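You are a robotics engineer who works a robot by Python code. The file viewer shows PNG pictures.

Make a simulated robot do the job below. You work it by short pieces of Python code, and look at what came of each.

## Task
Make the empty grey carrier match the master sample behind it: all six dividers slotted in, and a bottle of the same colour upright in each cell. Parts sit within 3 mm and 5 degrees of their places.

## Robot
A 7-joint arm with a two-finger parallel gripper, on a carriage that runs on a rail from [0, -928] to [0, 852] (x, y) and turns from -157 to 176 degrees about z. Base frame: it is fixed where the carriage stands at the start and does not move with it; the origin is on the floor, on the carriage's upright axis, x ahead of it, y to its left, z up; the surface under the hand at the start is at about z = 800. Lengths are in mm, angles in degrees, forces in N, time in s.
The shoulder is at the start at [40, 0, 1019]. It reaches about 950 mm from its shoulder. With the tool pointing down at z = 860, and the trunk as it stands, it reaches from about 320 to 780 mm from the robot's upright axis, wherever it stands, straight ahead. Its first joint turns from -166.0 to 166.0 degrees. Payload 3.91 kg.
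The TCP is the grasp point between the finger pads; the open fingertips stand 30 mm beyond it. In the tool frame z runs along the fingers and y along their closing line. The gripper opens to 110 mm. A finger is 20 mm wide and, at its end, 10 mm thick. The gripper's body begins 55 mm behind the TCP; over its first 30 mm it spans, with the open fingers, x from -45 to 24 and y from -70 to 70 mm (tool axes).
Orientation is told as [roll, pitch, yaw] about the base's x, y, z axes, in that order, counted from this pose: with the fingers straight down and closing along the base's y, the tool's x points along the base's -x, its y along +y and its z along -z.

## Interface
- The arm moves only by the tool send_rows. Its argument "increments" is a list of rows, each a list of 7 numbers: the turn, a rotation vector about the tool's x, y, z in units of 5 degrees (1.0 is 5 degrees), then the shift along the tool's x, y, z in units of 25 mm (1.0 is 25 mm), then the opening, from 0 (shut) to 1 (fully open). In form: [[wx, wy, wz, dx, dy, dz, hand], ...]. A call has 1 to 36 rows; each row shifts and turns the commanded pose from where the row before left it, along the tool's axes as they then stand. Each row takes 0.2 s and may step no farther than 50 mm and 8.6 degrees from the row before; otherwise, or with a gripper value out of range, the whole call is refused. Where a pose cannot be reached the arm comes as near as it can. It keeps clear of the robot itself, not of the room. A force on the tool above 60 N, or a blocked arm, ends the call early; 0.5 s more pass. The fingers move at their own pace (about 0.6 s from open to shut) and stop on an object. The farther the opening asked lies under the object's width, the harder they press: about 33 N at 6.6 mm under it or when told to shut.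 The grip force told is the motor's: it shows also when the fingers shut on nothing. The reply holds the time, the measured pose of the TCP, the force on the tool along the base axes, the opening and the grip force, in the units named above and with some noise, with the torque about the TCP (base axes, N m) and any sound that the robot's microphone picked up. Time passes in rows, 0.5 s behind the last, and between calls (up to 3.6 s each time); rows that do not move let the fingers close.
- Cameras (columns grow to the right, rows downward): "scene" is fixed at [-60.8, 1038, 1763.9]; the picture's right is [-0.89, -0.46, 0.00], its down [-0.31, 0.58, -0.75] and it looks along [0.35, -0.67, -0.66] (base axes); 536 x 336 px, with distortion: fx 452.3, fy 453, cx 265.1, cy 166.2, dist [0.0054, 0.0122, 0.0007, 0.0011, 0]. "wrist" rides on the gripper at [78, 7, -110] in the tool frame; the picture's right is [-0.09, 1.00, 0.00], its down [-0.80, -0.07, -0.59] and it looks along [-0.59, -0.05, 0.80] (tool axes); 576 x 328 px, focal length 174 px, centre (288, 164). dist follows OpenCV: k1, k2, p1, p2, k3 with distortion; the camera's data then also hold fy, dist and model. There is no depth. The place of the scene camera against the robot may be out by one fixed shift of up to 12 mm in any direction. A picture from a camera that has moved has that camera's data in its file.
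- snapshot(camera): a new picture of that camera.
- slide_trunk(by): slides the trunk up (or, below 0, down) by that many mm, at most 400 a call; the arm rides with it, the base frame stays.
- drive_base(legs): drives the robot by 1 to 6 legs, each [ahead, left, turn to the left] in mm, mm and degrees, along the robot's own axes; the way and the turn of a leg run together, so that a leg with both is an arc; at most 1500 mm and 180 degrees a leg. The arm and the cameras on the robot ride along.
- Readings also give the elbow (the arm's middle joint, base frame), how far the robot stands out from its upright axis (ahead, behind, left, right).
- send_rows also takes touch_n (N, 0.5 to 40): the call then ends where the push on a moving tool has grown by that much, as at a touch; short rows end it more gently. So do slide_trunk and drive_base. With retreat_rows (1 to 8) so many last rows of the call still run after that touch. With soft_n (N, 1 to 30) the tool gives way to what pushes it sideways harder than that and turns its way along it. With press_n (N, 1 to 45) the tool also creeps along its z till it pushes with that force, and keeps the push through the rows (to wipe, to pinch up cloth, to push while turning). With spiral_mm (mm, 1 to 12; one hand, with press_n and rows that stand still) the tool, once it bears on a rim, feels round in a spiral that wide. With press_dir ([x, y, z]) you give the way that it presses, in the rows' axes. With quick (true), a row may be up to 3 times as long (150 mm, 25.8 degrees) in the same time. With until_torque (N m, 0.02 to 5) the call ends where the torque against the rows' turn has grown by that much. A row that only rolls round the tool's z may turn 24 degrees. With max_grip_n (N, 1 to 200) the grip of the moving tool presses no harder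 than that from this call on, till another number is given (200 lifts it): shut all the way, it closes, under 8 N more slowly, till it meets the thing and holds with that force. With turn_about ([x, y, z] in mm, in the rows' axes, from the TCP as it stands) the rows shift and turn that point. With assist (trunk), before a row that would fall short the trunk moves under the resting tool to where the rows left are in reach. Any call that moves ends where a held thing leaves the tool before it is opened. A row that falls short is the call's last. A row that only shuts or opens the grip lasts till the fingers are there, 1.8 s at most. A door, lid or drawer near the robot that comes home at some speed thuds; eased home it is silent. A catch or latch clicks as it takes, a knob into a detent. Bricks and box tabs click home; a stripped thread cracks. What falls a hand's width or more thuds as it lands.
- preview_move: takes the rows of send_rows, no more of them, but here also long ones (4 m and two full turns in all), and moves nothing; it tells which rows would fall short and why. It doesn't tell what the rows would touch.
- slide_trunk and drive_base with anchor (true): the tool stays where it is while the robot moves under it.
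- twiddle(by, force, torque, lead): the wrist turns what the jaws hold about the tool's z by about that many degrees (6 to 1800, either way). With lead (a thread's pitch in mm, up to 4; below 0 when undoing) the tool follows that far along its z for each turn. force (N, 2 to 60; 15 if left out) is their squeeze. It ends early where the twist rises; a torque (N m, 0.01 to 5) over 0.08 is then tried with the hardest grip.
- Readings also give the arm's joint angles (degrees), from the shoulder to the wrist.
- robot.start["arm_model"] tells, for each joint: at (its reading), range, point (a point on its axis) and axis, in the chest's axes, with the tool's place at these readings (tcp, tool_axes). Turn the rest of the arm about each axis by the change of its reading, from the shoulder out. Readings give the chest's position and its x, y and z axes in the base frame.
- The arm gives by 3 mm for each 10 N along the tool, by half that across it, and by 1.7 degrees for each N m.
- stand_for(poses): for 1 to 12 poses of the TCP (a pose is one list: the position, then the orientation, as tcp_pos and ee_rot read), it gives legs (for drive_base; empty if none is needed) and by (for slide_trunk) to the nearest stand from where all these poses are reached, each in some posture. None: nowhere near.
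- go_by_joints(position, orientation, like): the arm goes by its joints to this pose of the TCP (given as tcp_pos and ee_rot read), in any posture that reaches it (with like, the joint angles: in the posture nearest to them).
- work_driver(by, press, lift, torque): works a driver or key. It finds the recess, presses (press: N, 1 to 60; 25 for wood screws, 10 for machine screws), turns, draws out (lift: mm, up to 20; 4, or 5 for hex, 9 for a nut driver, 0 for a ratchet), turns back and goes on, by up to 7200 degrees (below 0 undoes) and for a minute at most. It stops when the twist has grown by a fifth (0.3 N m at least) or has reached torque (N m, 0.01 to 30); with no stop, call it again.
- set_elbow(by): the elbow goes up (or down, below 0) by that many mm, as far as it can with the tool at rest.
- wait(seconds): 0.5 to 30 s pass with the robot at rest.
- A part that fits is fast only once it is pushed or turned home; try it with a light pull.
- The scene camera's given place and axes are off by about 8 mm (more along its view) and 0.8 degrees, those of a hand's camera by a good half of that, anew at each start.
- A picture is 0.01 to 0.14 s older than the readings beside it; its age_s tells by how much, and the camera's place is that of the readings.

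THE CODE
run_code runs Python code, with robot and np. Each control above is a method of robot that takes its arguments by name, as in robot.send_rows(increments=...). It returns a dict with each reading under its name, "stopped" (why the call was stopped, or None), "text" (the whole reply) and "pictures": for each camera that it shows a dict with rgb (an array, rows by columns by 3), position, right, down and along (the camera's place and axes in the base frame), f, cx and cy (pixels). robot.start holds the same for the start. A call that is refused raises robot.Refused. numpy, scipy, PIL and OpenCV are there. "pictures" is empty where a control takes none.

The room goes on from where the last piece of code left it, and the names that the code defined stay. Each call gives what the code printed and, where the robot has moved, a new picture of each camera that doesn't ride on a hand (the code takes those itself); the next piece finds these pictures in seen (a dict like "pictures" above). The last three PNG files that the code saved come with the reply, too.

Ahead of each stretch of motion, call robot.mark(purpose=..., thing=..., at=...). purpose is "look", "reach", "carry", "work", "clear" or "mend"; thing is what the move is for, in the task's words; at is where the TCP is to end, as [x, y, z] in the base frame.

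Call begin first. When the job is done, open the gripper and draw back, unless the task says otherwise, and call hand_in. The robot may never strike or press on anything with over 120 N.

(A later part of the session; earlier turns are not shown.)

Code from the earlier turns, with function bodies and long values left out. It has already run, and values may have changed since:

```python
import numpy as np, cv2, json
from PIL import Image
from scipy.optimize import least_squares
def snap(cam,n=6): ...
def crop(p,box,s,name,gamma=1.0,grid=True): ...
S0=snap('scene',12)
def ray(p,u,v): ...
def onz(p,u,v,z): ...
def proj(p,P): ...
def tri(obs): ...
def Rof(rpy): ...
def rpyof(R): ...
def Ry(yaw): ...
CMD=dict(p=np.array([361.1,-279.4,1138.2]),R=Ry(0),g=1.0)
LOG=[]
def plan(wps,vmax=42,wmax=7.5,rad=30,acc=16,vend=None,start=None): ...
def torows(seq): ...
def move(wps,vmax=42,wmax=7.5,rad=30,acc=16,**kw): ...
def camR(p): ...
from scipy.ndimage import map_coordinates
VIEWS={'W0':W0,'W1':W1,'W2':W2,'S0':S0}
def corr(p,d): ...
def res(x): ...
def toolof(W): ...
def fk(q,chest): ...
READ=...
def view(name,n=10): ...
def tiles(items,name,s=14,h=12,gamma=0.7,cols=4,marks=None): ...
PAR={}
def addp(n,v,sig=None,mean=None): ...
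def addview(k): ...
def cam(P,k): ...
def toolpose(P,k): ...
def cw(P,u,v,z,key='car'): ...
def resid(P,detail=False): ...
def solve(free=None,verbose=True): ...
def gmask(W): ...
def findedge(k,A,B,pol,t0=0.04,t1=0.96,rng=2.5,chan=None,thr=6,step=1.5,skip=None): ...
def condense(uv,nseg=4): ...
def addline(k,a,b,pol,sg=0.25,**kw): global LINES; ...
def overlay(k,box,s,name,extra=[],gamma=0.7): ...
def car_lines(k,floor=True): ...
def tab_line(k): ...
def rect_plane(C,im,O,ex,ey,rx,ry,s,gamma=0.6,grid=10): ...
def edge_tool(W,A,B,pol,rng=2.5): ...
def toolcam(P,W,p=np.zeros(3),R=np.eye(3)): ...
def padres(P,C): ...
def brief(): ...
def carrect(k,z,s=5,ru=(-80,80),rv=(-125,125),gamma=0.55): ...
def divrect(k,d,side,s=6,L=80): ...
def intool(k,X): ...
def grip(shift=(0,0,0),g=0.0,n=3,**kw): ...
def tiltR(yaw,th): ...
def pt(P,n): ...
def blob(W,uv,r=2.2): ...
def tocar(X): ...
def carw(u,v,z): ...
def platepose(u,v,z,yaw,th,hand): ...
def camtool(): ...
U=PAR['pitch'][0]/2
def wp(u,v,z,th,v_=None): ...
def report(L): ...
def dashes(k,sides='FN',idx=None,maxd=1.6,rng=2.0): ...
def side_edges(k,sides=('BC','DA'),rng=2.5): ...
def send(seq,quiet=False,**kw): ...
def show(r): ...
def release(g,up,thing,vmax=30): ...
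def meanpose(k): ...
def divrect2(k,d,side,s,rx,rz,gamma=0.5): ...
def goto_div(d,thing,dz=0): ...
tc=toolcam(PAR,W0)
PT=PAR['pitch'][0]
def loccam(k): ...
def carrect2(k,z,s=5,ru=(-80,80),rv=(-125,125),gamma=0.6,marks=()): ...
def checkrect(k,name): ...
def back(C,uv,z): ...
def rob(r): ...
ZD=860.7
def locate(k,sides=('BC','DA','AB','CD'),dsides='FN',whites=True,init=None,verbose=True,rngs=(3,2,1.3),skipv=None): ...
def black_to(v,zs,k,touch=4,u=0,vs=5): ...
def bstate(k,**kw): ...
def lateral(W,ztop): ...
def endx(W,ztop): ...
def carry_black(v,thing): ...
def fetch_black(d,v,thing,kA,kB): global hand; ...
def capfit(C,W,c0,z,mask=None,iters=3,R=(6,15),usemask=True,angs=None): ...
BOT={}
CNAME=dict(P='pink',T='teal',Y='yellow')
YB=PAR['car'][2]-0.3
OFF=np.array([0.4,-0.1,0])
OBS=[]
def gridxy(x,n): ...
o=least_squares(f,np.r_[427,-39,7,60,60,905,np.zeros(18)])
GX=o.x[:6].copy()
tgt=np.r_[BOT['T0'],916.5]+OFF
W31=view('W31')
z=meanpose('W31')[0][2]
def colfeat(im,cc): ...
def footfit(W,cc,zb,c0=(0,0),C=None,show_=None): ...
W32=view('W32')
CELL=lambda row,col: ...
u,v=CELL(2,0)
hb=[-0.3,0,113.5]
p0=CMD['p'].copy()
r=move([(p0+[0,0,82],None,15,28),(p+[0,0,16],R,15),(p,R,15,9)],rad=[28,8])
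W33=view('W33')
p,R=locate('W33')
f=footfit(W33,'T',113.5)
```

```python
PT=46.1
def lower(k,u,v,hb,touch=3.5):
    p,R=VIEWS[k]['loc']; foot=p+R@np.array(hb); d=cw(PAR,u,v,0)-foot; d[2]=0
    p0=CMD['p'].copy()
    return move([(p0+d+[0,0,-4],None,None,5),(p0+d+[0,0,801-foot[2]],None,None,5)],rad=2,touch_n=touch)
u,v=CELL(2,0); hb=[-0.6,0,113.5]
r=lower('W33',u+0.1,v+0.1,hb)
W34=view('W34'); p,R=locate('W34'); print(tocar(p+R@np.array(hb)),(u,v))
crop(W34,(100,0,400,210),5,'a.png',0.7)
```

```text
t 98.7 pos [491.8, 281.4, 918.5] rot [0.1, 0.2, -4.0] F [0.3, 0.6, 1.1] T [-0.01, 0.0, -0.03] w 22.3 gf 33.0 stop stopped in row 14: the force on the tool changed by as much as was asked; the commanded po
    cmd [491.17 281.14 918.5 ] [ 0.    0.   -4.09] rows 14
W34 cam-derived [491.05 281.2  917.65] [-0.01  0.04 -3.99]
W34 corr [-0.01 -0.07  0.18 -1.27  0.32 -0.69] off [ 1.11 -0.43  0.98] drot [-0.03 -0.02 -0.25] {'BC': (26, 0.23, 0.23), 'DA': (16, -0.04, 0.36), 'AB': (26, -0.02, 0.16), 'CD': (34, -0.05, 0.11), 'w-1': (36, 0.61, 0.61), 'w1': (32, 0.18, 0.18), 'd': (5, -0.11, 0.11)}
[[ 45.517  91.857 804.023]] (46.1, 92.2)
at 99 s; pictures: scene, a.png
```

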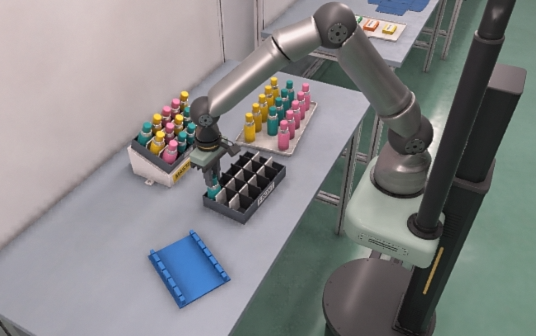

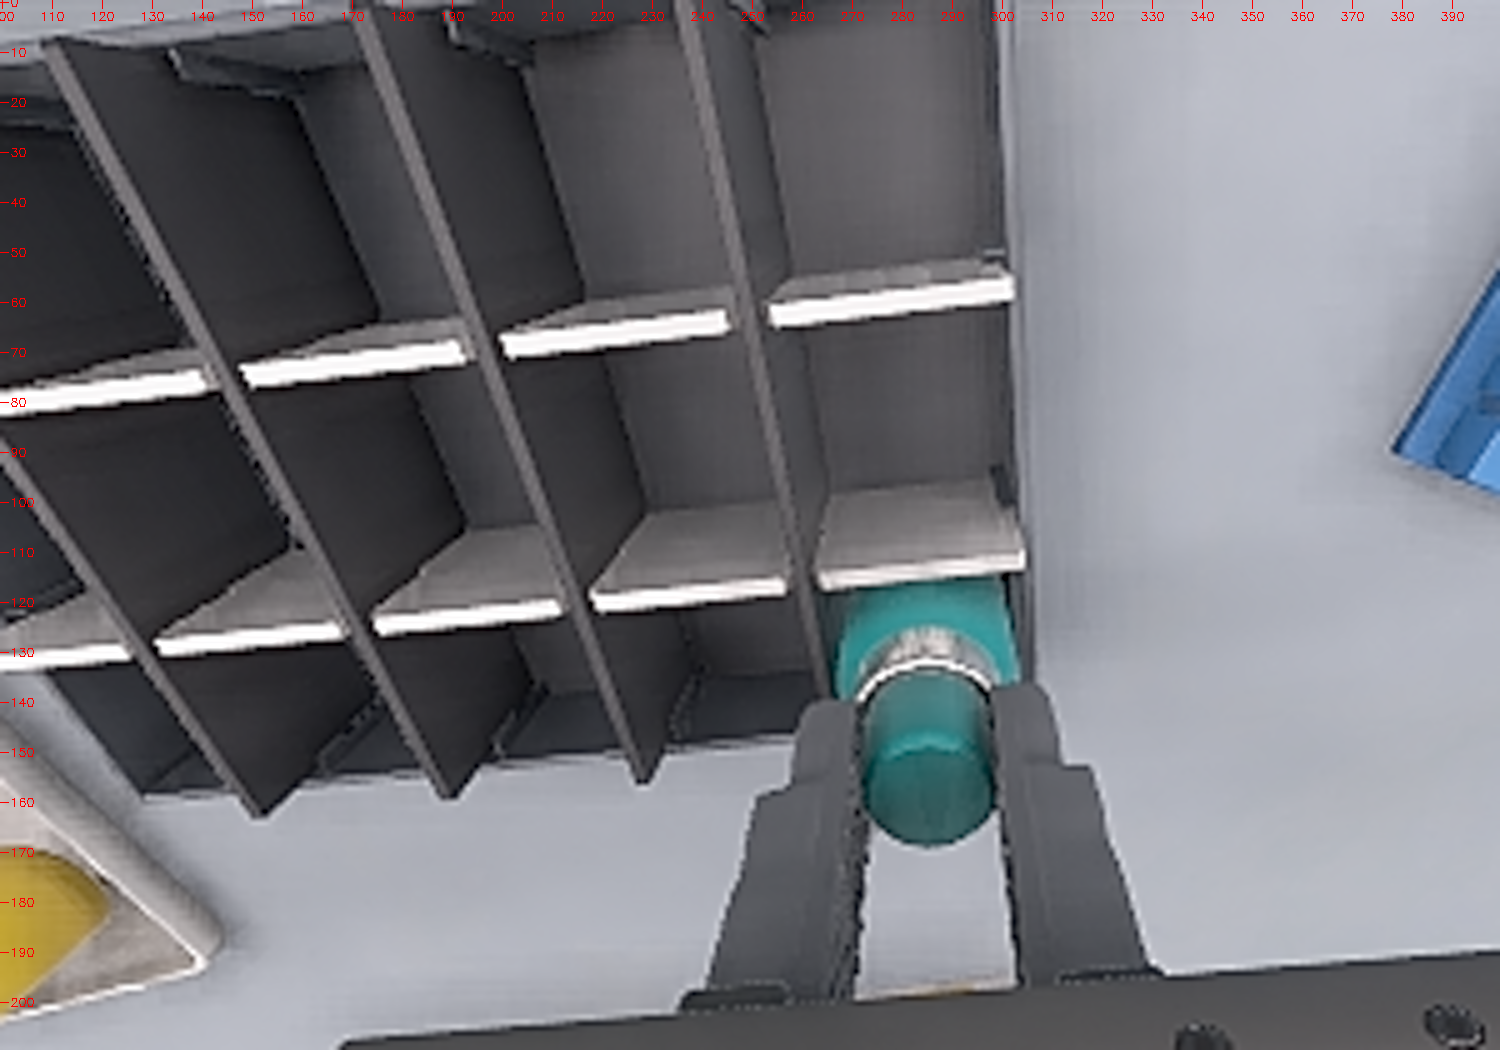

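```python
PATTERN={0:'PTTYP',1:'YPYTT',2:'TYPPY'}
PLACED={(2,0):'T0'}; TRAY=set(BOT)-{'T0'}
_gm=gmask
def bottle_hull(C,c,z0,ztop):
    a=np.radians(np.arange(0,360,20));P=[]
    for r_,z in [(20.5,z0),(20.5,ztop-38),(16,ztop-21),(12.5,ztop+1)]:
        P+=[[c[0]+r_*np.cos(t),c[1]+r_*np.sin(t),z] for t in a]
    P=np.array(P)
    if ((P-C['position'])@C['along']).min()<15: return None
    return cv2.convexHull(np.clip(proj(C,P),-3000,3000).round().astype(np.int32))
def gmask(W):
    if 'gm' in W: return W['gm']
    m=_gm(W)
    if 'occ' in W:
        for h in W['occ']:
            if h is not None: cv2.fillConvexPoly(m,h,1)
        m=cv2.dilate(m,np.ones((3,3),np.uint8)); W['gm']=m
    return m
def locate2(k,held=True,verbose=True):
    W=VIEWS[k];W['tp']=meanpose(k);key='v'+k;PAR[key]=np.zeros(6);C=cam(PAR,k);p=W['tp'][0];W.pop('gm',None)
    W['occ']=[bottle_hull(C,cw(PAR,*CELL(*c),0),852,907.5) for c in PLACED]+[bottle_hull(C,BOT[n],803,905.5) for n in TRAY]
    if held: W['occ'].append(bottle_hull(C,p,max(p[2]-114,852),p[2]-11))
    a=np.radians(PAR['car'][2]);eu=np.array([np.cos(a),np.sin(a),0]);ev=np.array([-np.sin(a),np.cos(a),0])
    for rng in (2.5,1.5):
        E=[]
        for a,b in ('BC','AB','CD'):
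            A,B=pt(PAR,'c'+a+'i'),pt(PAR,'c'+b+'i');o=(A+B)/2-cw(PAR,0,0,A[2]);o/=np.linalg.norm(o)
            uv=findedge(k,A,B,o,rng=rng,step=3,thr=8)
            if len(uv)>4: E.append((a+b,A,o,uv,1.0))
        for su in(-1,1):
            A,B=cw(PAR,su*U+0.25,-113,ZD),cw(PAR,su*U+0.25,113,ZD)
            uv=findedge(k,A,B,'ridge',rng=rng,step=3,thr=5,skip=lambda t:np.abs(((t*226-113)/PT)%1-0.5)<0.15)
            if len(uv)>4: E.append(('w%d'%su,A,eu,uv,1.2))
        for i in(-1.5,-.5,.5,1.5):
            A,B=cw(PAR,-66,i*PT,ZD),cw(PAR,66,i*PT,ZD)
            uv=findedge(k,A,B,'ridge',rng=rng,step=3,thr=3,skip=lambda t:np.abs(np.abs(t*132-66)-U)<6)
            if len(uv)>4: E.append(('k%.1f'%i,A,ev,uv,1.8))
        def f(x,det=False):
            P=dict(PAR);P[key]=x;C=cam(P,k);r={n:((back(C,uv,A[2])-A)@o)/(1 if det else sg) for n,A,o,uv,sg in E}
            if det: return r
            return np.concatenate([rob(v) for v in r.values()]+[x/[0.06,0.06,0.3,1.5,1.5,0.6]])
        o=least_squares(f,PAR[key]);PAR[key]=o.x
    p,R=toolpose(PAR,k);r=f(o.x,True)
    if verbose: print('  ',k,'corr',o.x.round(2),'off',(READ[k][2]-p).round(2),{n:(len(v),round(float(np.median(v)),1)) for n,v in r.items()})
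    PAR.pop(key); W['loc']=(p,R); return p,R
_P=PLACED;PLACED={};locate2('W33');locate2('W34');PLACED=_P
VN=[35]
def nv(n=8):
    k='W%d'%VN[0];VN[0]+=1
    W=snap('wrist',n); VIEWS[k]=W; l=LOG[-1][1]; READ[k]=(l['tcp_pos'],l['ee_rot'],CMD['p'].copy(),CMD['R'].copy()); W['width']=l['width']; return k
def clearance(seq,hb,skipname):
    """least gap between the carried bottle and standing things along the rows"""
    P=np.array([CMD['p']]+[s[0] for s in seq]);P=np.concatenate([np.linspace(a,b,8) for a,b in zip(P[:-1],P[1:])]);zf=P[:,2]-hb[2];g=99
    for c,top in [(BOT[n],905.5) for n in TRAY if n!=skipname]+[(cw(PAR,*CELL(*c),0)[:2],907.5) for c in PLACED]:
        d=np.linalg.norm(P[:,:2]-c,axis=1);r_=np.where(zf<top-35,19,np.where(zf<top-20,14.5,11.5))
        g=min(g,np.where(zf>top+5,99,d-19-r_).min())
    return g
def let_go(name):
    p0=CMD['p'].copy(); robot.mark(purpose='clear',thing=CNAME[name[0]]+' bottle',at=[*p0[:2].round(1).tolist(),948])
    st=dict(p=p0,R=CMD['R'],g=34/110.)
    return send([(p0,CMD['R'],34/110.)]+plan([(np.r_[p0[:2],948],None,34)],vmax=25,start=st),quiet=True)
def pick(name):
    thing=CNAME[name[0]]+' bottle'; tgt=np.r_[BOT[name],916.5]+[0.8,-0.2,0]
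    robot.mark(purpose='reach',thing=thing,at=tgt.round(1).tolist())
    r=move([(tgt+[0,0,42],YB,36),(tgt,YB,36,16)],rad=13,quiet=True); assert r['stopped'] is None,r['text']
    k=nv(); z=meanpose(k)[0][2]; f=footfit(VIEWS[k],name[0],z-803); print(name,'pre-grip z %.1f'%z,'foot',f[0].round(2),round(f[2],2),'F',r['wrist_force'])
    assert np.abs(f[0]+[0.6,0]).max()<3 and f[2]<0.8 and abs(z-916.5)<2.5
    sh=f[0]+[0.6,0]; sh[np.abs(sh)<0.5]=0
    r=grip((sh[0],sh[1],0),g=15,quiet=True); assert 21<r['width']<24,r['text']
    k=nv(); f=footfit(VIEWS[k],name[0],z-803); hb=[f[0][0]+0.6,f[0][1],z-803]; print('   held w',r['width'],'hb',np.round(hb,2),round(f[2],2)); TRAY.discard(name)
    return hb,k
def carry(name,row,col,hb):
    thing=CNAME[name[0]]+' bottle'; u,v=CELL(row,col); assert PATTERN[row][col]==name[0]
    p0=CMD['p'].copy(); p,R=platepose(u,v,868,YB,0,hb); p=p+[0.5,-0.5,0]
    a=np.radians(PAR['car'][2]);ev=np.array([-np.sin(a),np.cos(a),0])
    opts=[([(p0+[0,0,83],None,15,28),(p+[0,0,19],R,15),(p,R,15,9)],[28,8]),
          ([(p0+[0,0,83],None,15,28),(p+[0,0,19]-ev*70,R,15),(p+[0,0,19],R,15),(p,R,15,9)],[28,35,8]),
          ([(p0+[0,0,125],None,15,28),(p+[0,0,58],R,15),(p,R,15,14)],[18,12])]
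    for i,(w,rad) in enumerate(opts):
        seq=plan(w,rad=rad); g=clearance([s for s in seq if s[0][2]-hb[2]>874 or s[0][1]<20],hb,name)
        if g>=10.5: break
    robot.mark(purpose='carry',thing=thing,at=cw(PAR,u,v,918).round(1).tolist())
    r=send(seq,quiet=True); print('   path',i,'gap %.1f'%g,'w',r['width'],'F',r['wrist_force'],r['stopped']); assert r['stopped'] is None and 21<r['width']<24
    k=nv(); p,R=locate2(k); e=tocar(p+R@np.array(hb))[0]-[u,v,0]; print('   hover error',e.round(2)); assert np.abs(e[:2]).max()<2.5
    return k
def place(name,row,col,hb,k):
    u,v=CELL(row,col); p,R=VIEWS[k]['loc']; foot=p+R@np.array(hb); d=cw(PAR,u+0.3,v,0)-foot; d[2]=0; p0=CMD['p'].copy()
    r=move([(p0+d+[0,0,-4],None,None,5),(p0+d+[0,0,801-foot[2]],None,None,5)],rad=2,touch_n=3.5,quiet=True)
    k=nv(); p,R=locate2(k); e=tocar(p+R@np.array(hb))[0]-[u,v,0]
    print('   set: t',r['t'],'read z',r['tcp_pos'][2],'error',e.round(2),'F',r['wrist_force'],'w',r['width'],(r['stopped'] or 'no stop')[:30]); show_extra(r)
    assert 801.5<e[2]<807.5 and r['stopped'] is not None
    CMD['p'][2]=np.mean([r['tcp_pos'][2],toolof(VIEWS[k])[0][2],804.7+hb[2]])
    PLACED[(row,col)]=name; return k
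def show_extra(r):
    known=('t:','tcp_pos','ee_rot','wrist_force','wrist_torque','width','grasp_force','joint angles','elbow','trunk travel','robot x','stands out','chest','joints allow','stopped in','mean force')
    ex=[l for l in r['text'].split('\n') if not l.startswith(known)]
    if ex: print('   ',ex)
def sheet(ks,name,box=(190,20,380,200),s=3,cols=3):
    T=[]
    for k in ks:
        crop(VIEWS[k],box,s,'tmp.jpg',0.8,grid=False);T.append(np.array(Image.open('tmp.jpg')))
    while len(T)%cols: T.append(np.zeros_like(T[0]))
    Image.fromarray(np.vstack([np.hstack(T[i:i+cols]) for i in range(0,len(T),cols)])).save(name)
CMD['p'][2]=918.0
let_go('T0'); kk=nv()
hb,k1=pick('Y0'); k2=carry('Y0',1,0,hb)
sheet([kk,k1,k2],'a.png')
```

```text
W33 corr [-0.04  0.    0.13 -0.35  0.45  0.59] off [ 0.36 -1.01 -0.3 ] {'BC': (51, 0.0), 'AB': (28, -0.1), 'CD': (35, -0.1), 'w-1': (45, 0.2), 'w1': (40, 0.1), 'k-1.5': (31, 0.0), 'k-0.5': (32, 0.0), 'k0.5': (32, 0.0), 'k1.5': (28, -0.3)}
   W34 corr [-0.01 -0.04  0.18 -1.26  0.38 -0.72] off [ 1.09 -0.49  1.01] {'BC': (35, 0.3), 'AB': (35, 0.1), 'CD': (47, -0.1), 'w-1': (57, 0.3), 'w1': (43, -0.1), 'k-1.5': (41, -0.3), 'k-0.5': (41, -0.1), 'k0.5': (40, 0.1), 'k1.5': (33, -0.2)}
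Y0 pre-grip z 915.7 foot [-0.99 -0.68] 4.3 F [0.0, -0.2, 0.2]
Traceback (most recent call last):
  File "code53", line 107, in <module>
    hb,k1=pick('Y0'); k2=carry('Y0',1,0,hb)
          ~~~~^^^^^^
  File "code53", line 68, in pick
    assert np.abs(f[0]+[0.6,0]).max()<3 and f[2]<0.8 and abs(z-916.5)<2.5
           ^^^^^^^^^^^^^^^^^^^^^^^^^^^^^^^^^^^^^^^^^^^^^^^^^^^^^^^^^^^^^^
AssertionError
at 103 s; pictures: scene
```

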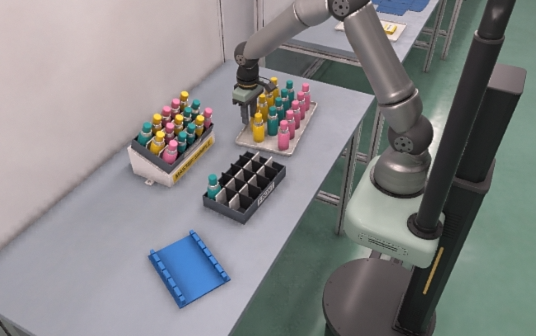

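```python
Sx=snap('scene',6); crop(Sx,(220,60,330,165),10,'a.png',0.9)
crop(VIEWS['W36'],(100,0,460,210),4,'b.png',0.8)
crop(VIEWS['W35'],(0,0,576,328),3,'c.png',0.8)
for c,l in LOG[-3:]: print(c['p'],l['text'].replace('\n',' | ')[:330])
```

```text
[491.175 281.14  918.   ] t: 98.7 | tcp_pos: [491.8, 281.4, 918.5] | ee_rot: [0.1, 0.2, -4.0] | wrist_force: [0.3, 0.6, 1.1] | wrist_torque: [-0.01, 0.0, -0.03] | width: 22.3 | grasp_force: 33.0 | joint angles: [-27.1, 31.7, 6.5, 98.0, -4.4, 50.5, 39.5] | elbow: [243.4, 107.3, 1323.2] | joints allow a turn about the tool's z of: [180.0, -250.0] | trunk t
[491.175 281.14  948.   ] t: 99.9 | tcp_pos: [490.4, 281.0, 947.1] | ee_rot: [0.1, 0.2, -4.0] | wrist_force: [0.0, 0.4, 0.7] | wrist_torque: [-0.02, 0.02, 0.0] | width: 33.6 | grasp_force: 0.1 | joint angles: [-26.9, 29.3, 6.7, 96.6, -4.0, 54.3, 39.1] | elbow: [235.3, 101.7, 1331.8] | joints allow a turn about the tool's z of: [180.0, -250.0] | trunk tra
[544.884 -24.853 916.5  ] t: 102.7 | tcp_pos: [545.2, -24.7, 915.1] | ee_rot: [-0.1, -0.1, -4.0] | wrist_force: [0.0, -0.2, 0.2] | wrist_torque: [-0.01, -0.01, -0.01] | width: 35.4 | grasp_force: 0.0 | joint angles: [3.4, 28.4, 0.8, 103.9, -0.7, 47.5, 1.9] | elbow: [254.6, -11.7, 1331.8] | joints allow a turn about the tool's z of: [220.0, -220.0] | trun
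at 103 s; pictures: a.png, b.png, c.png
```

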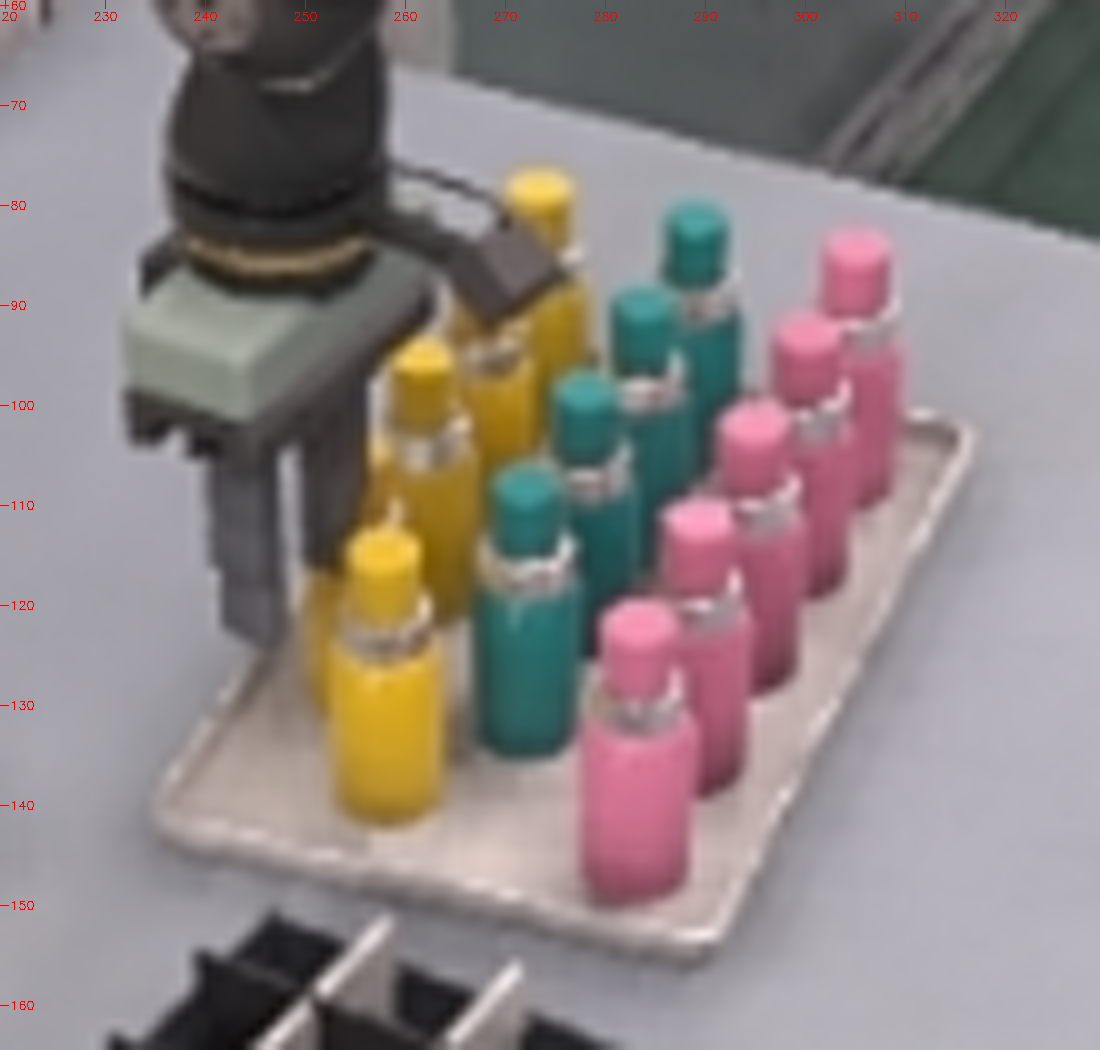

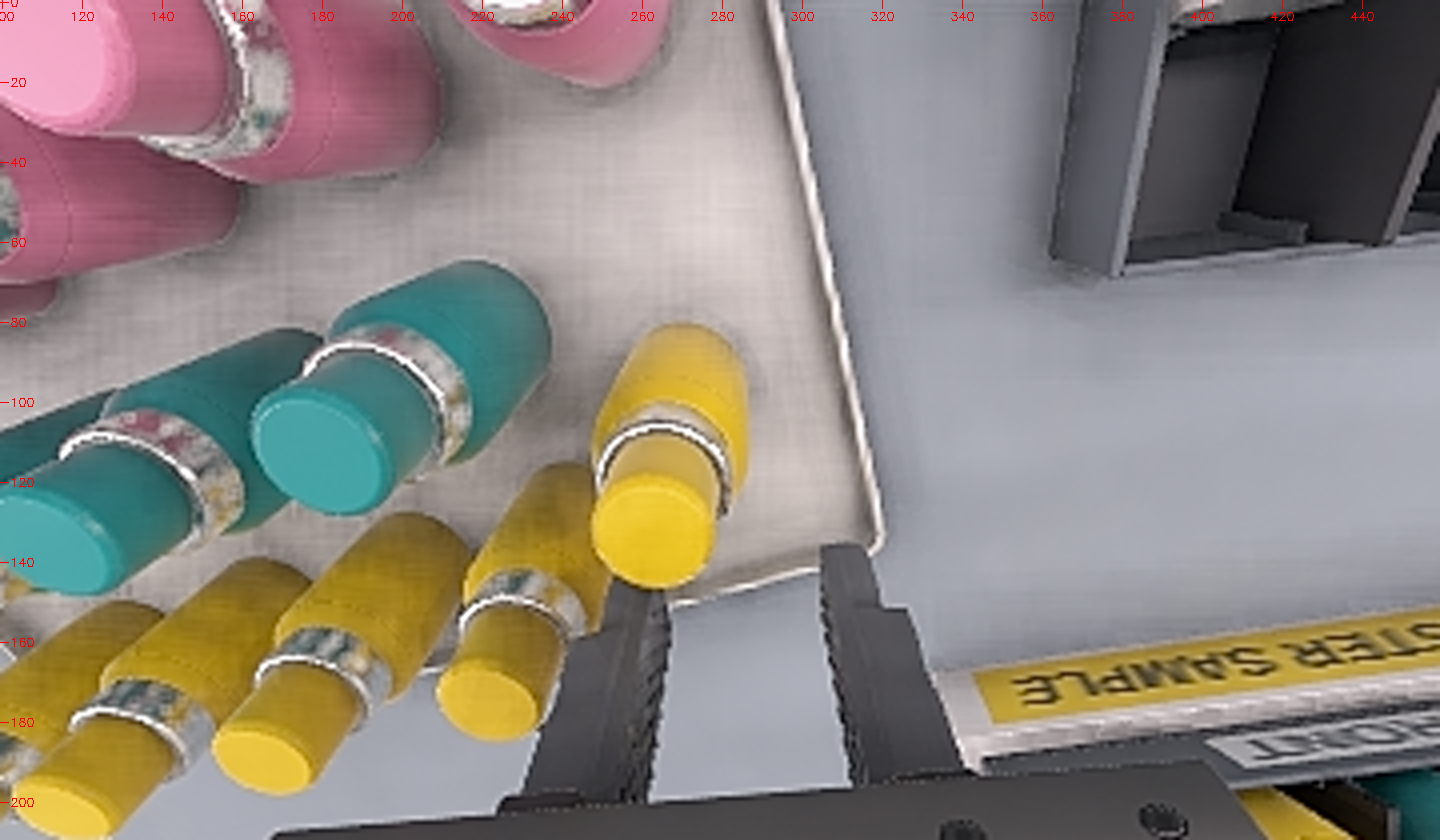

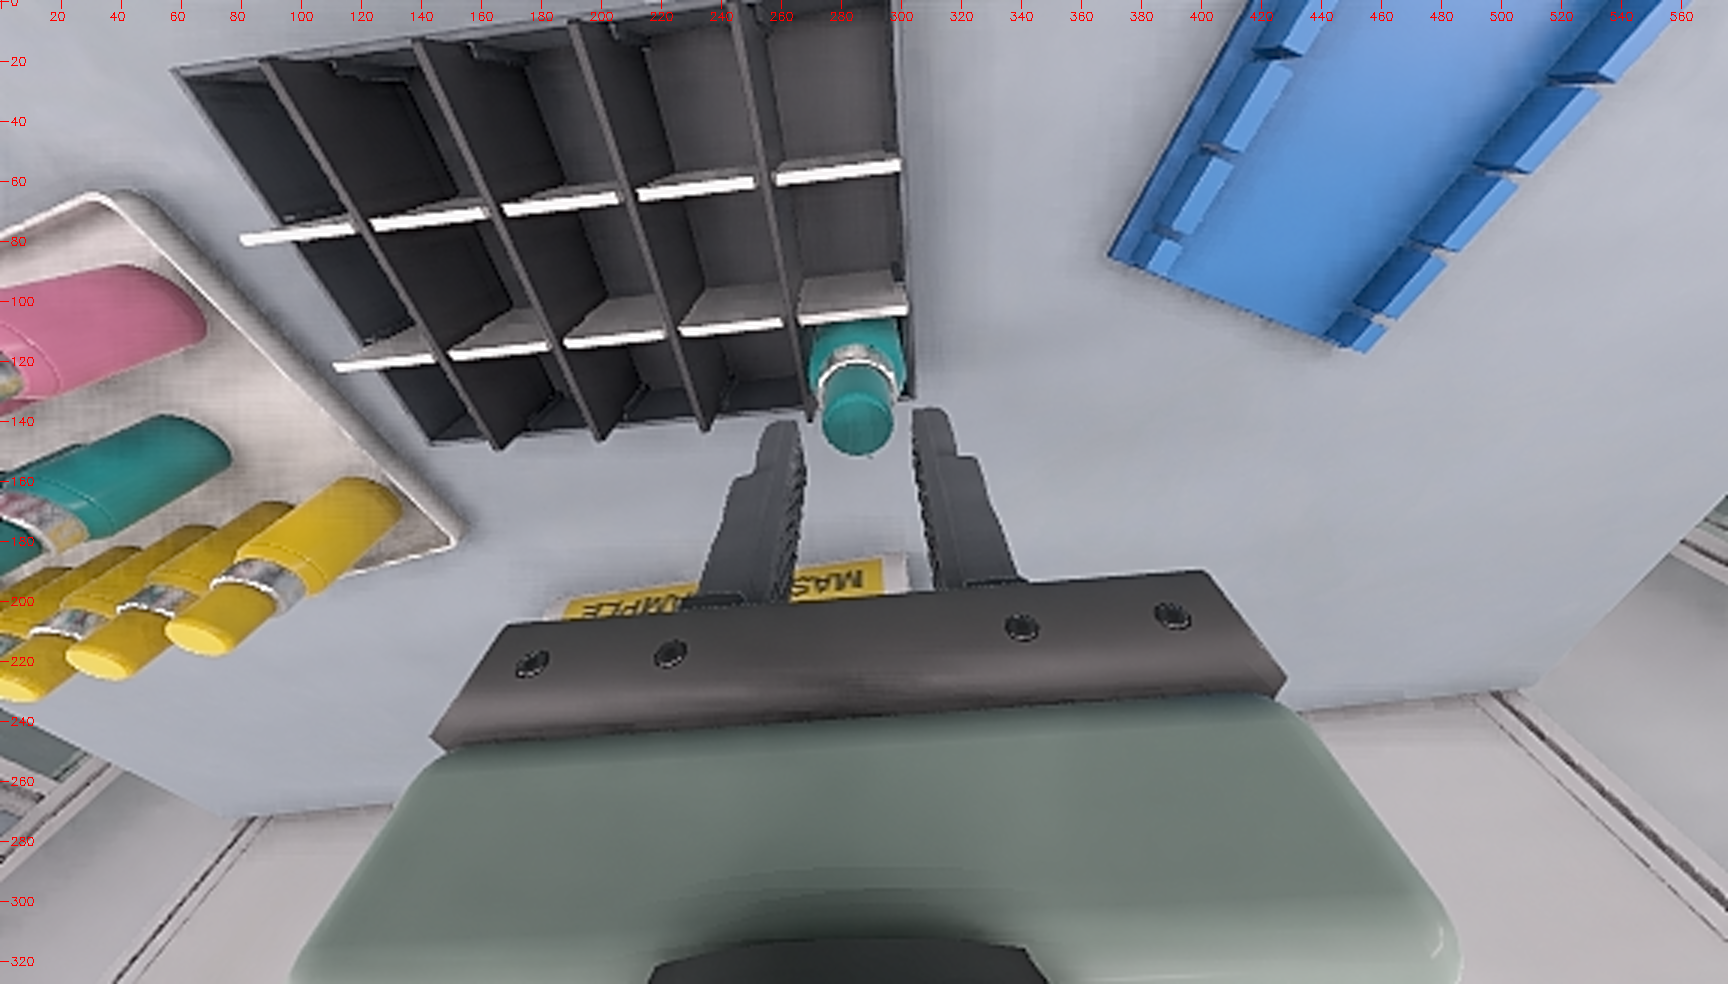

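```python
for k,uv in [('W35',(66,211))]:
    VIEWS[k]['tp']=meanpose(k); print(k,onz(cam(PAR,k),*uv,905.5))
W=VIEWS['W36']; W['tp']=meanpose('W36'); C=cam(PAR,'W36')
g=onz(C,262.7,132.5,905.5); f=capfit(C,W,g,905.5,usemask=False); print('Y0',g,f)
p,R=meanpose('W36'); X=(np.r_[f[0],905.5]-p)@R; ff=footfit(W,'Y',p[2]-803,X[:2]); print('tool',X,ff,(p+R@np.r_[ff[0],113])[:2])
for n in sorted(TRAY-{'Y0'}):
    f2=capfit(C,W,BOT[n],905.5,usemask=False)
    if f2 is not None: print(n,(f2[0]-BOT[n]).round(1),f2[2])
d=np.abs(Sx['f32']-S0['f32']).mean(2); Image.fromarray(np.clip(cv2.resize(d[60:165,220:330],None,fx=8,fy=8)*4,0,255).astype(np.uint8)).save('a.png')
sv=dict(CMD); CMD.update(p=np.array([491.2,281.1,948.]),g=34/110)
tgt=np.r_[BOT['Y0'],916.5]+[0.8,-0.2,0]
for s_ in plan([(tgt+[0,0,42],YB,36),(tgt,YB,36,16)],rad=13): print((s_[0]-tgt).round(1))
CMD.update(sv)
```

```text
W35 [543.387 -21.335 905.5  ]
Y0 [518.496 -37.664 905.5  ] (array([519.082, -37.885]), np.float64(11.633046290073572), 48, 0.16824441257883826)
tool [ 25.533 -14.85   10.137] (array([ 24.862, -14.42 ]), 27, 0.11136565993126624) [520.011 -37.661]
P2 [ 0.6 -2.1] 31
T1 [ 1.6 -1. ] 48
T2 [ 1.8 -1.6] 48
T3 [ 1.6 -2.7] 47
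Y1 [ 2.6 -0.7] 48
Y2 [ 2.4 -1.2] 48
Y3 [ 2.2 -1.6] 48
Y4 [ 1.9 -2.3] 48
[-52.1 297.1  31.8]
[-48.1 274.2  32.6]
[-41.8 238.3  33.8]
[-35.  199.3  35.2]
[-28.1 160.3  36.5]
[-21.3 121.3  37.8]
[-14.5  82.4  39.2]
[-8.  45.4 40.4]
[-3.1 17.7 41.4]
[-0.3  1.5 36.3]
[ 0.   0.  21.4]
[0.  0.  6.9]
[0. 0. 0.]
at 103 s; pictures: a.png
```

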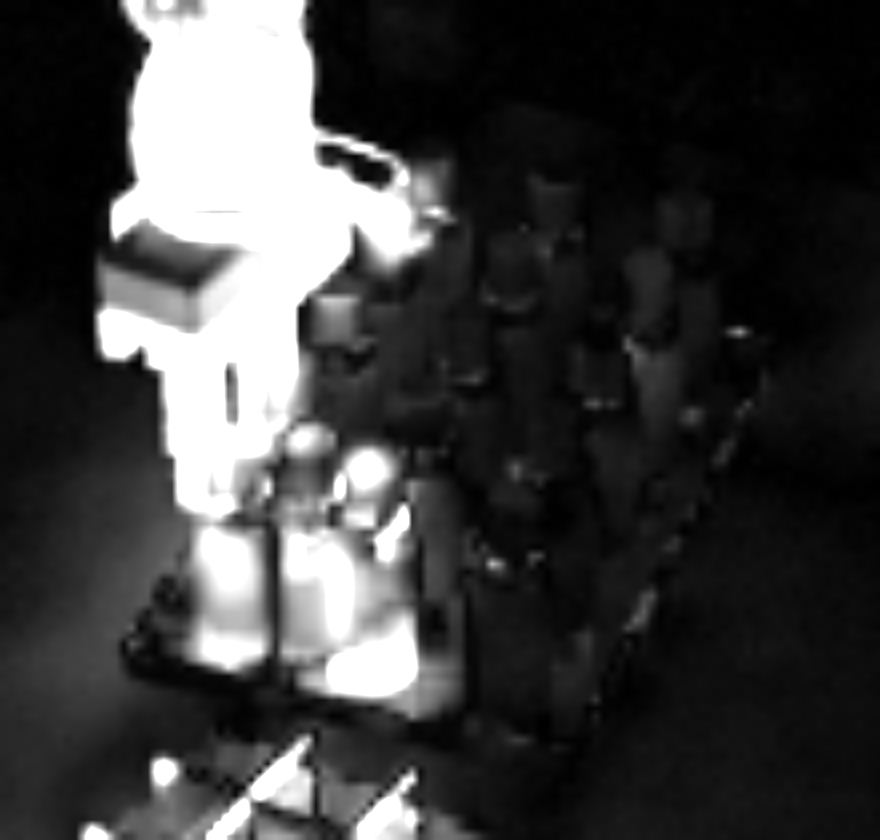

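```python
BOT['Y0']=np.array([518.7,-37.6])
p0=CMD['p'].copy(); tgt=p0+CMD['R']@np.array([25.5,-14.6,0]); tgt[2]=917.0; print(tgt)
robot.mark(purpose='mend',thing='yellow bottle',at=tgt.round(1).tolist())
r=move([(p0+[0,0,33],None,38,16),(np.r_[tgt[:2],p0[2]+33],None,38,14),(tgt,None,38,10)],rad=8)
k=nv(); z=meanpose(k)[0][2]; print(z,footfit(VIEWS[k],'Y',z-803)); crop(VIEWS[k],(150,20,420,210),5,'a.png',0.8)
```

```text
[518.408 -37.598 917.   ]
t 104.6 pos [519.2, -37.8, 917.5] rot [0.3, 0.1, -4.1] F [-0.3, -0.7, 0.9] T [0.0, -0.03, -0.01] w 37.4 gf 0.0 stop None
    cmd [518.41 -37.6  917.  ] [ 0.    0.   -4.09] rows 8
916.7974739284505 (array([-1.016, -0.384]), 27, 0.09198701895719097)
at 105 s; pictures: scene, a.png
```

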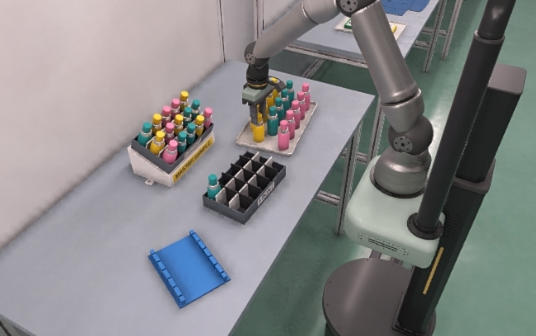

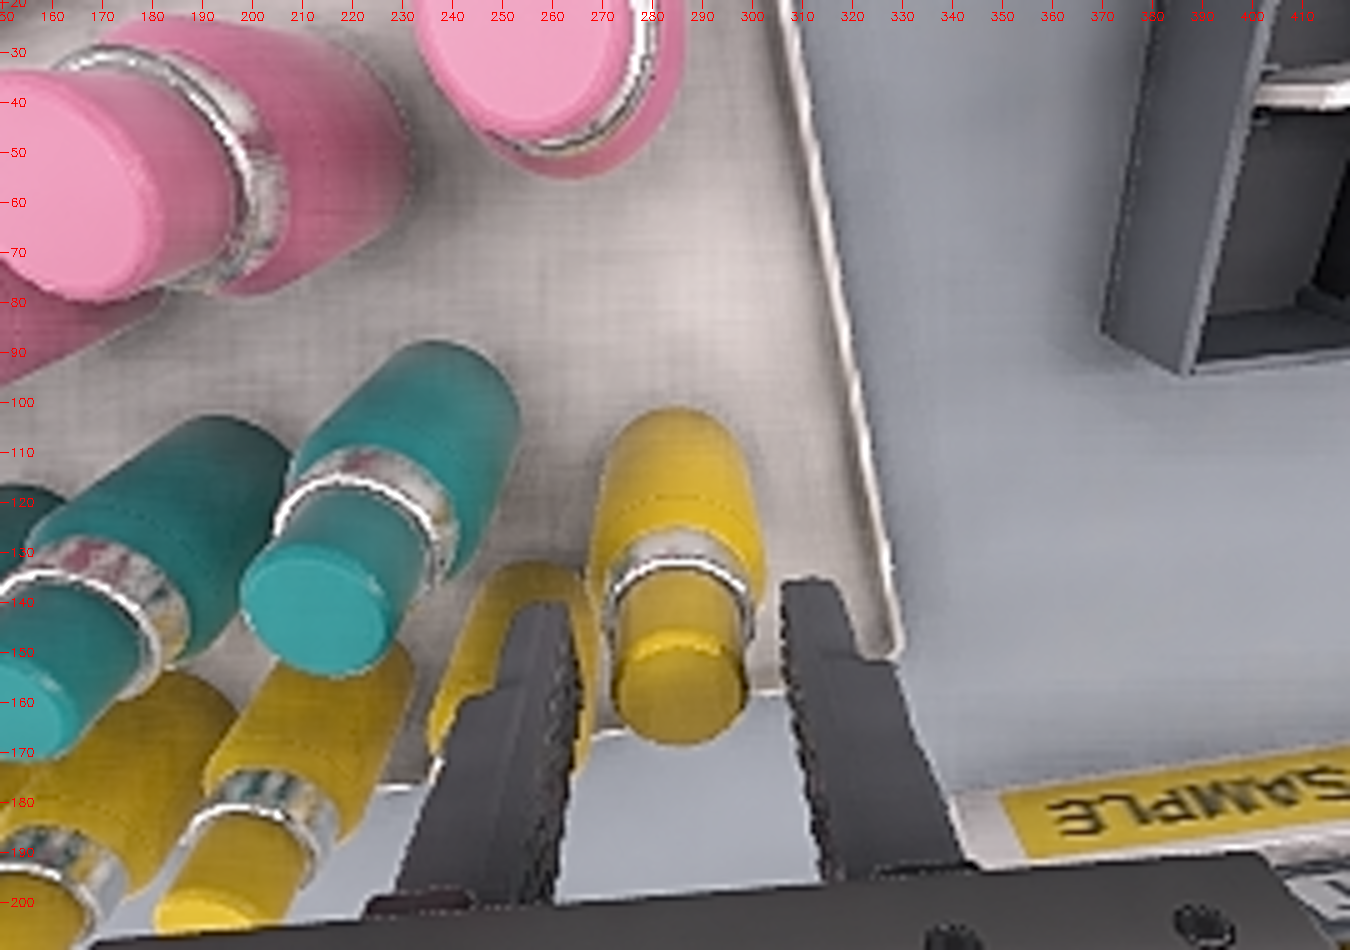

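```python
def take(name,k):
    z=meanpose(k)[0][2]; f=footfit(VIEWS[k],name[0],z-803); print(name,'pre-grip z %.1f'%z,'foot',f[0].round(2),round(f[2],2))
    assert np.abs(f[0]+[0.6,0]).max()<3 and f[2]<0.8 and abs(z-916.5)<2.5
    sh=f[0]+[0.6,0]; sh[np.abs(sh)<0.5]=0
    r=grip((sh[0],sh[1],0),g=15,quiet=True); show_extra(r); assert 21<r['width']<24,r['text']
    k=nv(); f=footfit(VIEWS[k],name[0],z-803); hb=[f[0][0]+0.6,f[0][1],z-803]; print('   held w',r['width'],'hb',np.round(hb,2),round(f[2],2)); TRAY.discard(name)
    assert f[2]<0.8
    return hb,k
robot.mark(purpose='reach',thing='yellow bottle',at=CMD['p'].round(1).tolist())
hb,k1=take('Y0',k); k2=carry('Y0',1,0,hb); sheet([k1,k2],'a.png',s=4,cols=2)
```

```text
Y0 pre-grip z 916.8 foot [-1.02 -0.38] 0.09
   held w 22.6 hb [  0.72  -0.77 113.8 ] 0.13
   path 1 gap 11.3 w 22.6 F [0.3, 0.8, -0.8] None
   W39 corr [ 0.02  0.    0.1  -0.53 -0.18 -0.47] off [ 0.5  -0.31  1.06] {'BC': (55, -0.0), 'AB': (14, 0.2), 'CD': (28, 0.0), 'w-1': (40, -0.0), 'w1': (31, 0.0), 'k-1.5': (24, 0.1), 'k-0.5': (24, 0.1), 'k0.5': (23, 0.1), 'k1.5': (14, -0.2)}
   hover error [  0.24   0.18 866.94]
at 109 s; pictures: scene, a.png
```

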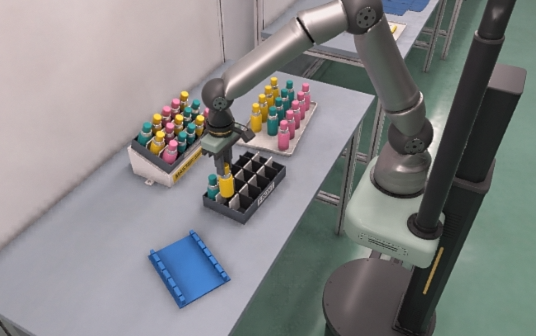

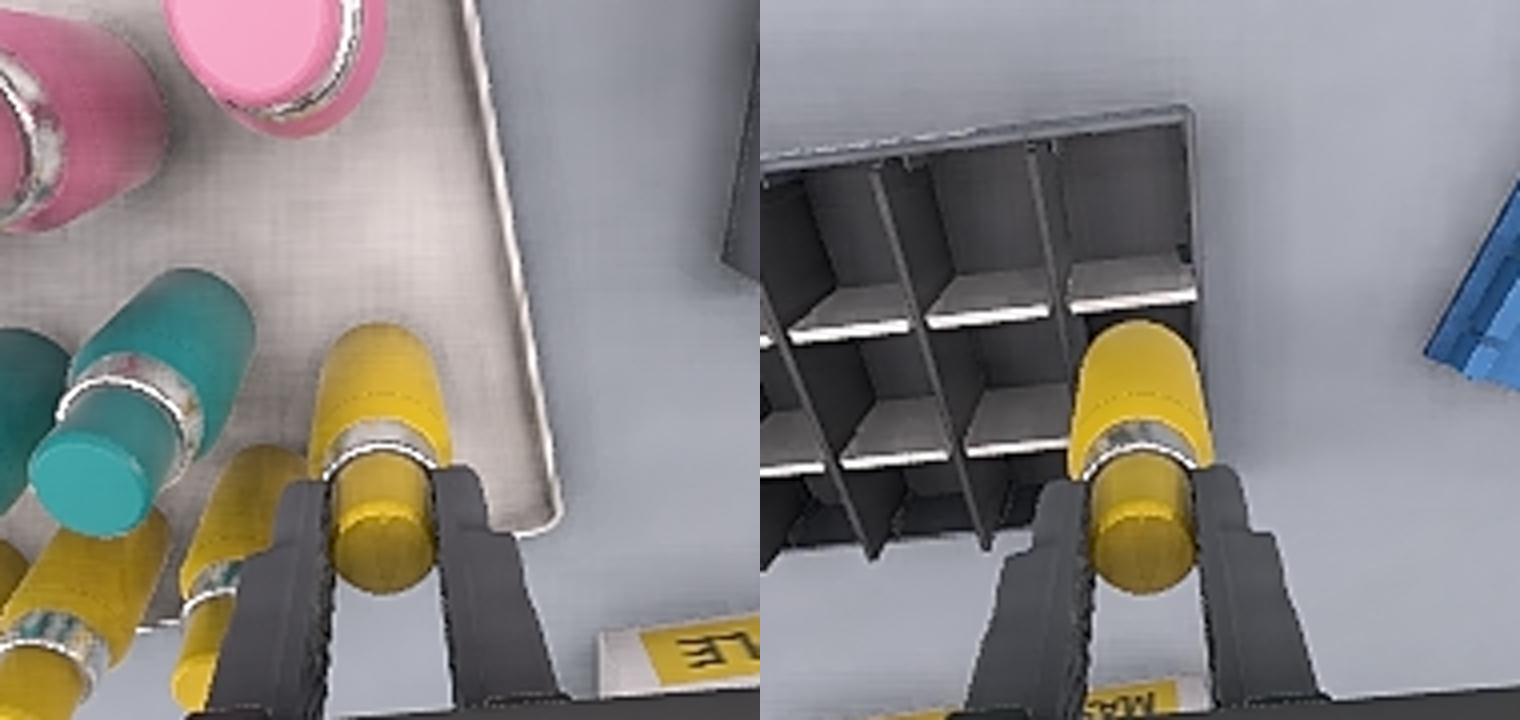

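```python
def footfit2(W,zb,c0=(0,0),rfix=None):
    im=W['f32'];Y=im@np.array([.299,.587,.114],np.float32);c=np.array(c0,float);rs=np.arange(14,25,0.1)
    from scipy.ndimage import gaussian_filter1d as gf
    for it in range(2):
        pts=[];cs=[]
        for a in np.radians(np.arange(-80,81,4)):
            P=np.c_[c[0]+rs*np.cos(a),c[1]+rs*np.sin(a),np.full(len(rs),zb-2)];uv=proj(tc,P)
            g=np.abs(gf(map_coordinates(Y,uv[:,::-1].T,order=1),5,order=1,mode='nearest'))*10
            g[np.abs(rs-19.3)>(3 if it==0 else 1.6)]=0;i=np.argmax(g)
            if g[i]>8: pts.append(P[i,:2])
        pts=np.array(pts)
        if len(pts)<8: return None
        o=least_squares(lambda x:np.r_[np.linalg.norm(pts-x[:2],axis=1)-x[2],(x[2]-19.2)*3],[*c,19.2],loss='cauchy',f_scale=0.4);c=o.x[:2]
    return c.round(2),round(o.x[2],2),len(pts),round(float(np.median(np.abs(o.fun))),2)
for k in ['W31','W32','W33','W37','W38','W39']: print(k,footfit2(VIEWS[k],113.6))
```

```text
W31 (array([ 0.07, -0.08]), np.float64(18.09), 36, 0.23)
W32 (array([0.21, 0.23]), np.float64(17.98), 35, 0.16)
W33 (array([-0.47, -0.03]), np.float64(19.13), 41, 0.13)
W37 (array([-0.7 , -0.39]), np.float64(19.16), 31, 0.15)
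W38 (array([ 0.33, -0.89]), np.float64(19.2), 29, 0.12)
W39 (array([ 0.75, -0.75]), np.float64(19.21), 41, 0.2)
at 109 s; pictures: none, as the robot has not moved
```

```python
def pick(name):
    thing=CNAME[name[0]]+' bottle'; tgt=np.r_[BOT[name],916.7]+[0.9,-0.4,0]
    robot.mark(purpose='reach',thing=thing,at=tgt.round(1).tolist())
    r=move([(np.r_[tgt[:2],950],YB,38)],quiet=True); show_extra(r); assert r['stopped'] is None,r['text']
    k=nv(); z=meanpose(k)[0][2]; f=footfit(VIEWS[k],name[0],z-803); c=capfit(tc,VIEWS[k],(0,0),z-905.5,usemask=False)
    print(name,'above: foot',f[0].round(2),round(f[2],2),'cap',c and c[0].round(2))
    assert np.abs(f[0]).max()<4 and f[2]<0.8 and c is not None and np.abs(c[0]-f[0]).max()<3
    d=CMD['R']@np.r_[f[0]+[0.5,0],0]
    r=move([(np.r_[(CMD['p']+d)[:2],916.7],None,38,16)],quiet=True); show_extra(r); assert r['stopped'] is None,r['text']
    return take(name,nv())
def cycle(name,row,col):
    hb,k1=pick(name); k2=carry(name,row,col,hb)
    f=footfit2(VIEWS[k2],hb[2],hb[:2]); print('   foot at hover',f)
    assert f is not None and f[3]<0.4 and np.abs(f[0]-hb[:2]).max()<1.8
    hb=[*f[0],hb[2]]; k3=place(name,row,col,hb,k2); let_go(name); k4=nv()
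    return [k2,k3,k4]
k3=place('Y0',1,0,hb,k2); let_go('Y0'); k4=nv()
ks=cycle('P0',0,0); sheet([k2,k3,k4]+ks,'a.png')
```

```text
W40 corr [-0.02 -0.    0.07 -0.41 -0.38  0.24] off [0.38 0.41 0.03] {'BC': (71, 0.0), 'AB': (16, -0.0), 'CD': (34, -0.1), 'w-1': (47, 0.1), 'w1': (30, -0.1), 'k-1.5': (27, -0.1), 'k-0.5': (28, 0.1), 'k0.5': (28, 0.1), 'k1.5': (18, -0.2)}
   set: t 112.8 read z 917.4 error [  0.46  -0.76 803.57] F [0.5, -0.7, 0.5] w 22.6 stopped in row 14: the force o
P0 above: foot [0.68 0.52] 0.11 cap [0.2  0.66]
P0 pre-grip z 916.7 foot [-0.63  0.57] 0.17
   held w 22.7 hb [ -0.36   0.51 113.72] 0.12
   path 0 gap 12.1 w 22.7 F [-0.8, 1.1, -0.1] None
   W45 corr [ 0.01  0.01  0.11 -0.6   0.05 -0.03] off [ 0.83 -0.62  0.94] {'BC': (49, -0.1), 'CD': (25, -0.1), 'w-1': (29, -0.2), 'w1': (19, 0.0), 'k-1.5': (20, 0.3), 'k-0.5': (19, 0.3), 'k0.5': (12, 0.3)}
   hover error [ -0.17  -0.07 867.06]
   foot at hover (array([-0.42,  0.49]), np.float64(19.2), 41, 0.11)
   W46 corr [-0.   -0.    0.05  0.04 -0.29  0.07] off [ 0.16 -0.33 -0.07] {'BC': (61, 0.0), 'CD': (22, -0.2), 'w-1': (29, -0.0), 'w1': (23, -0.2), 'k-1.5': (17, -0.2), 'k-0.5': (15, 0.2), 'k0.5': (12, 0.4)}
   set: t 126.0 read z 916.8 error [  0.97  -0.21 803.16] F [0.2, 0.8, 0.7] w 22.7 stopped in row 14: the force o
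at 127 s; pictures: scene, a.png
```

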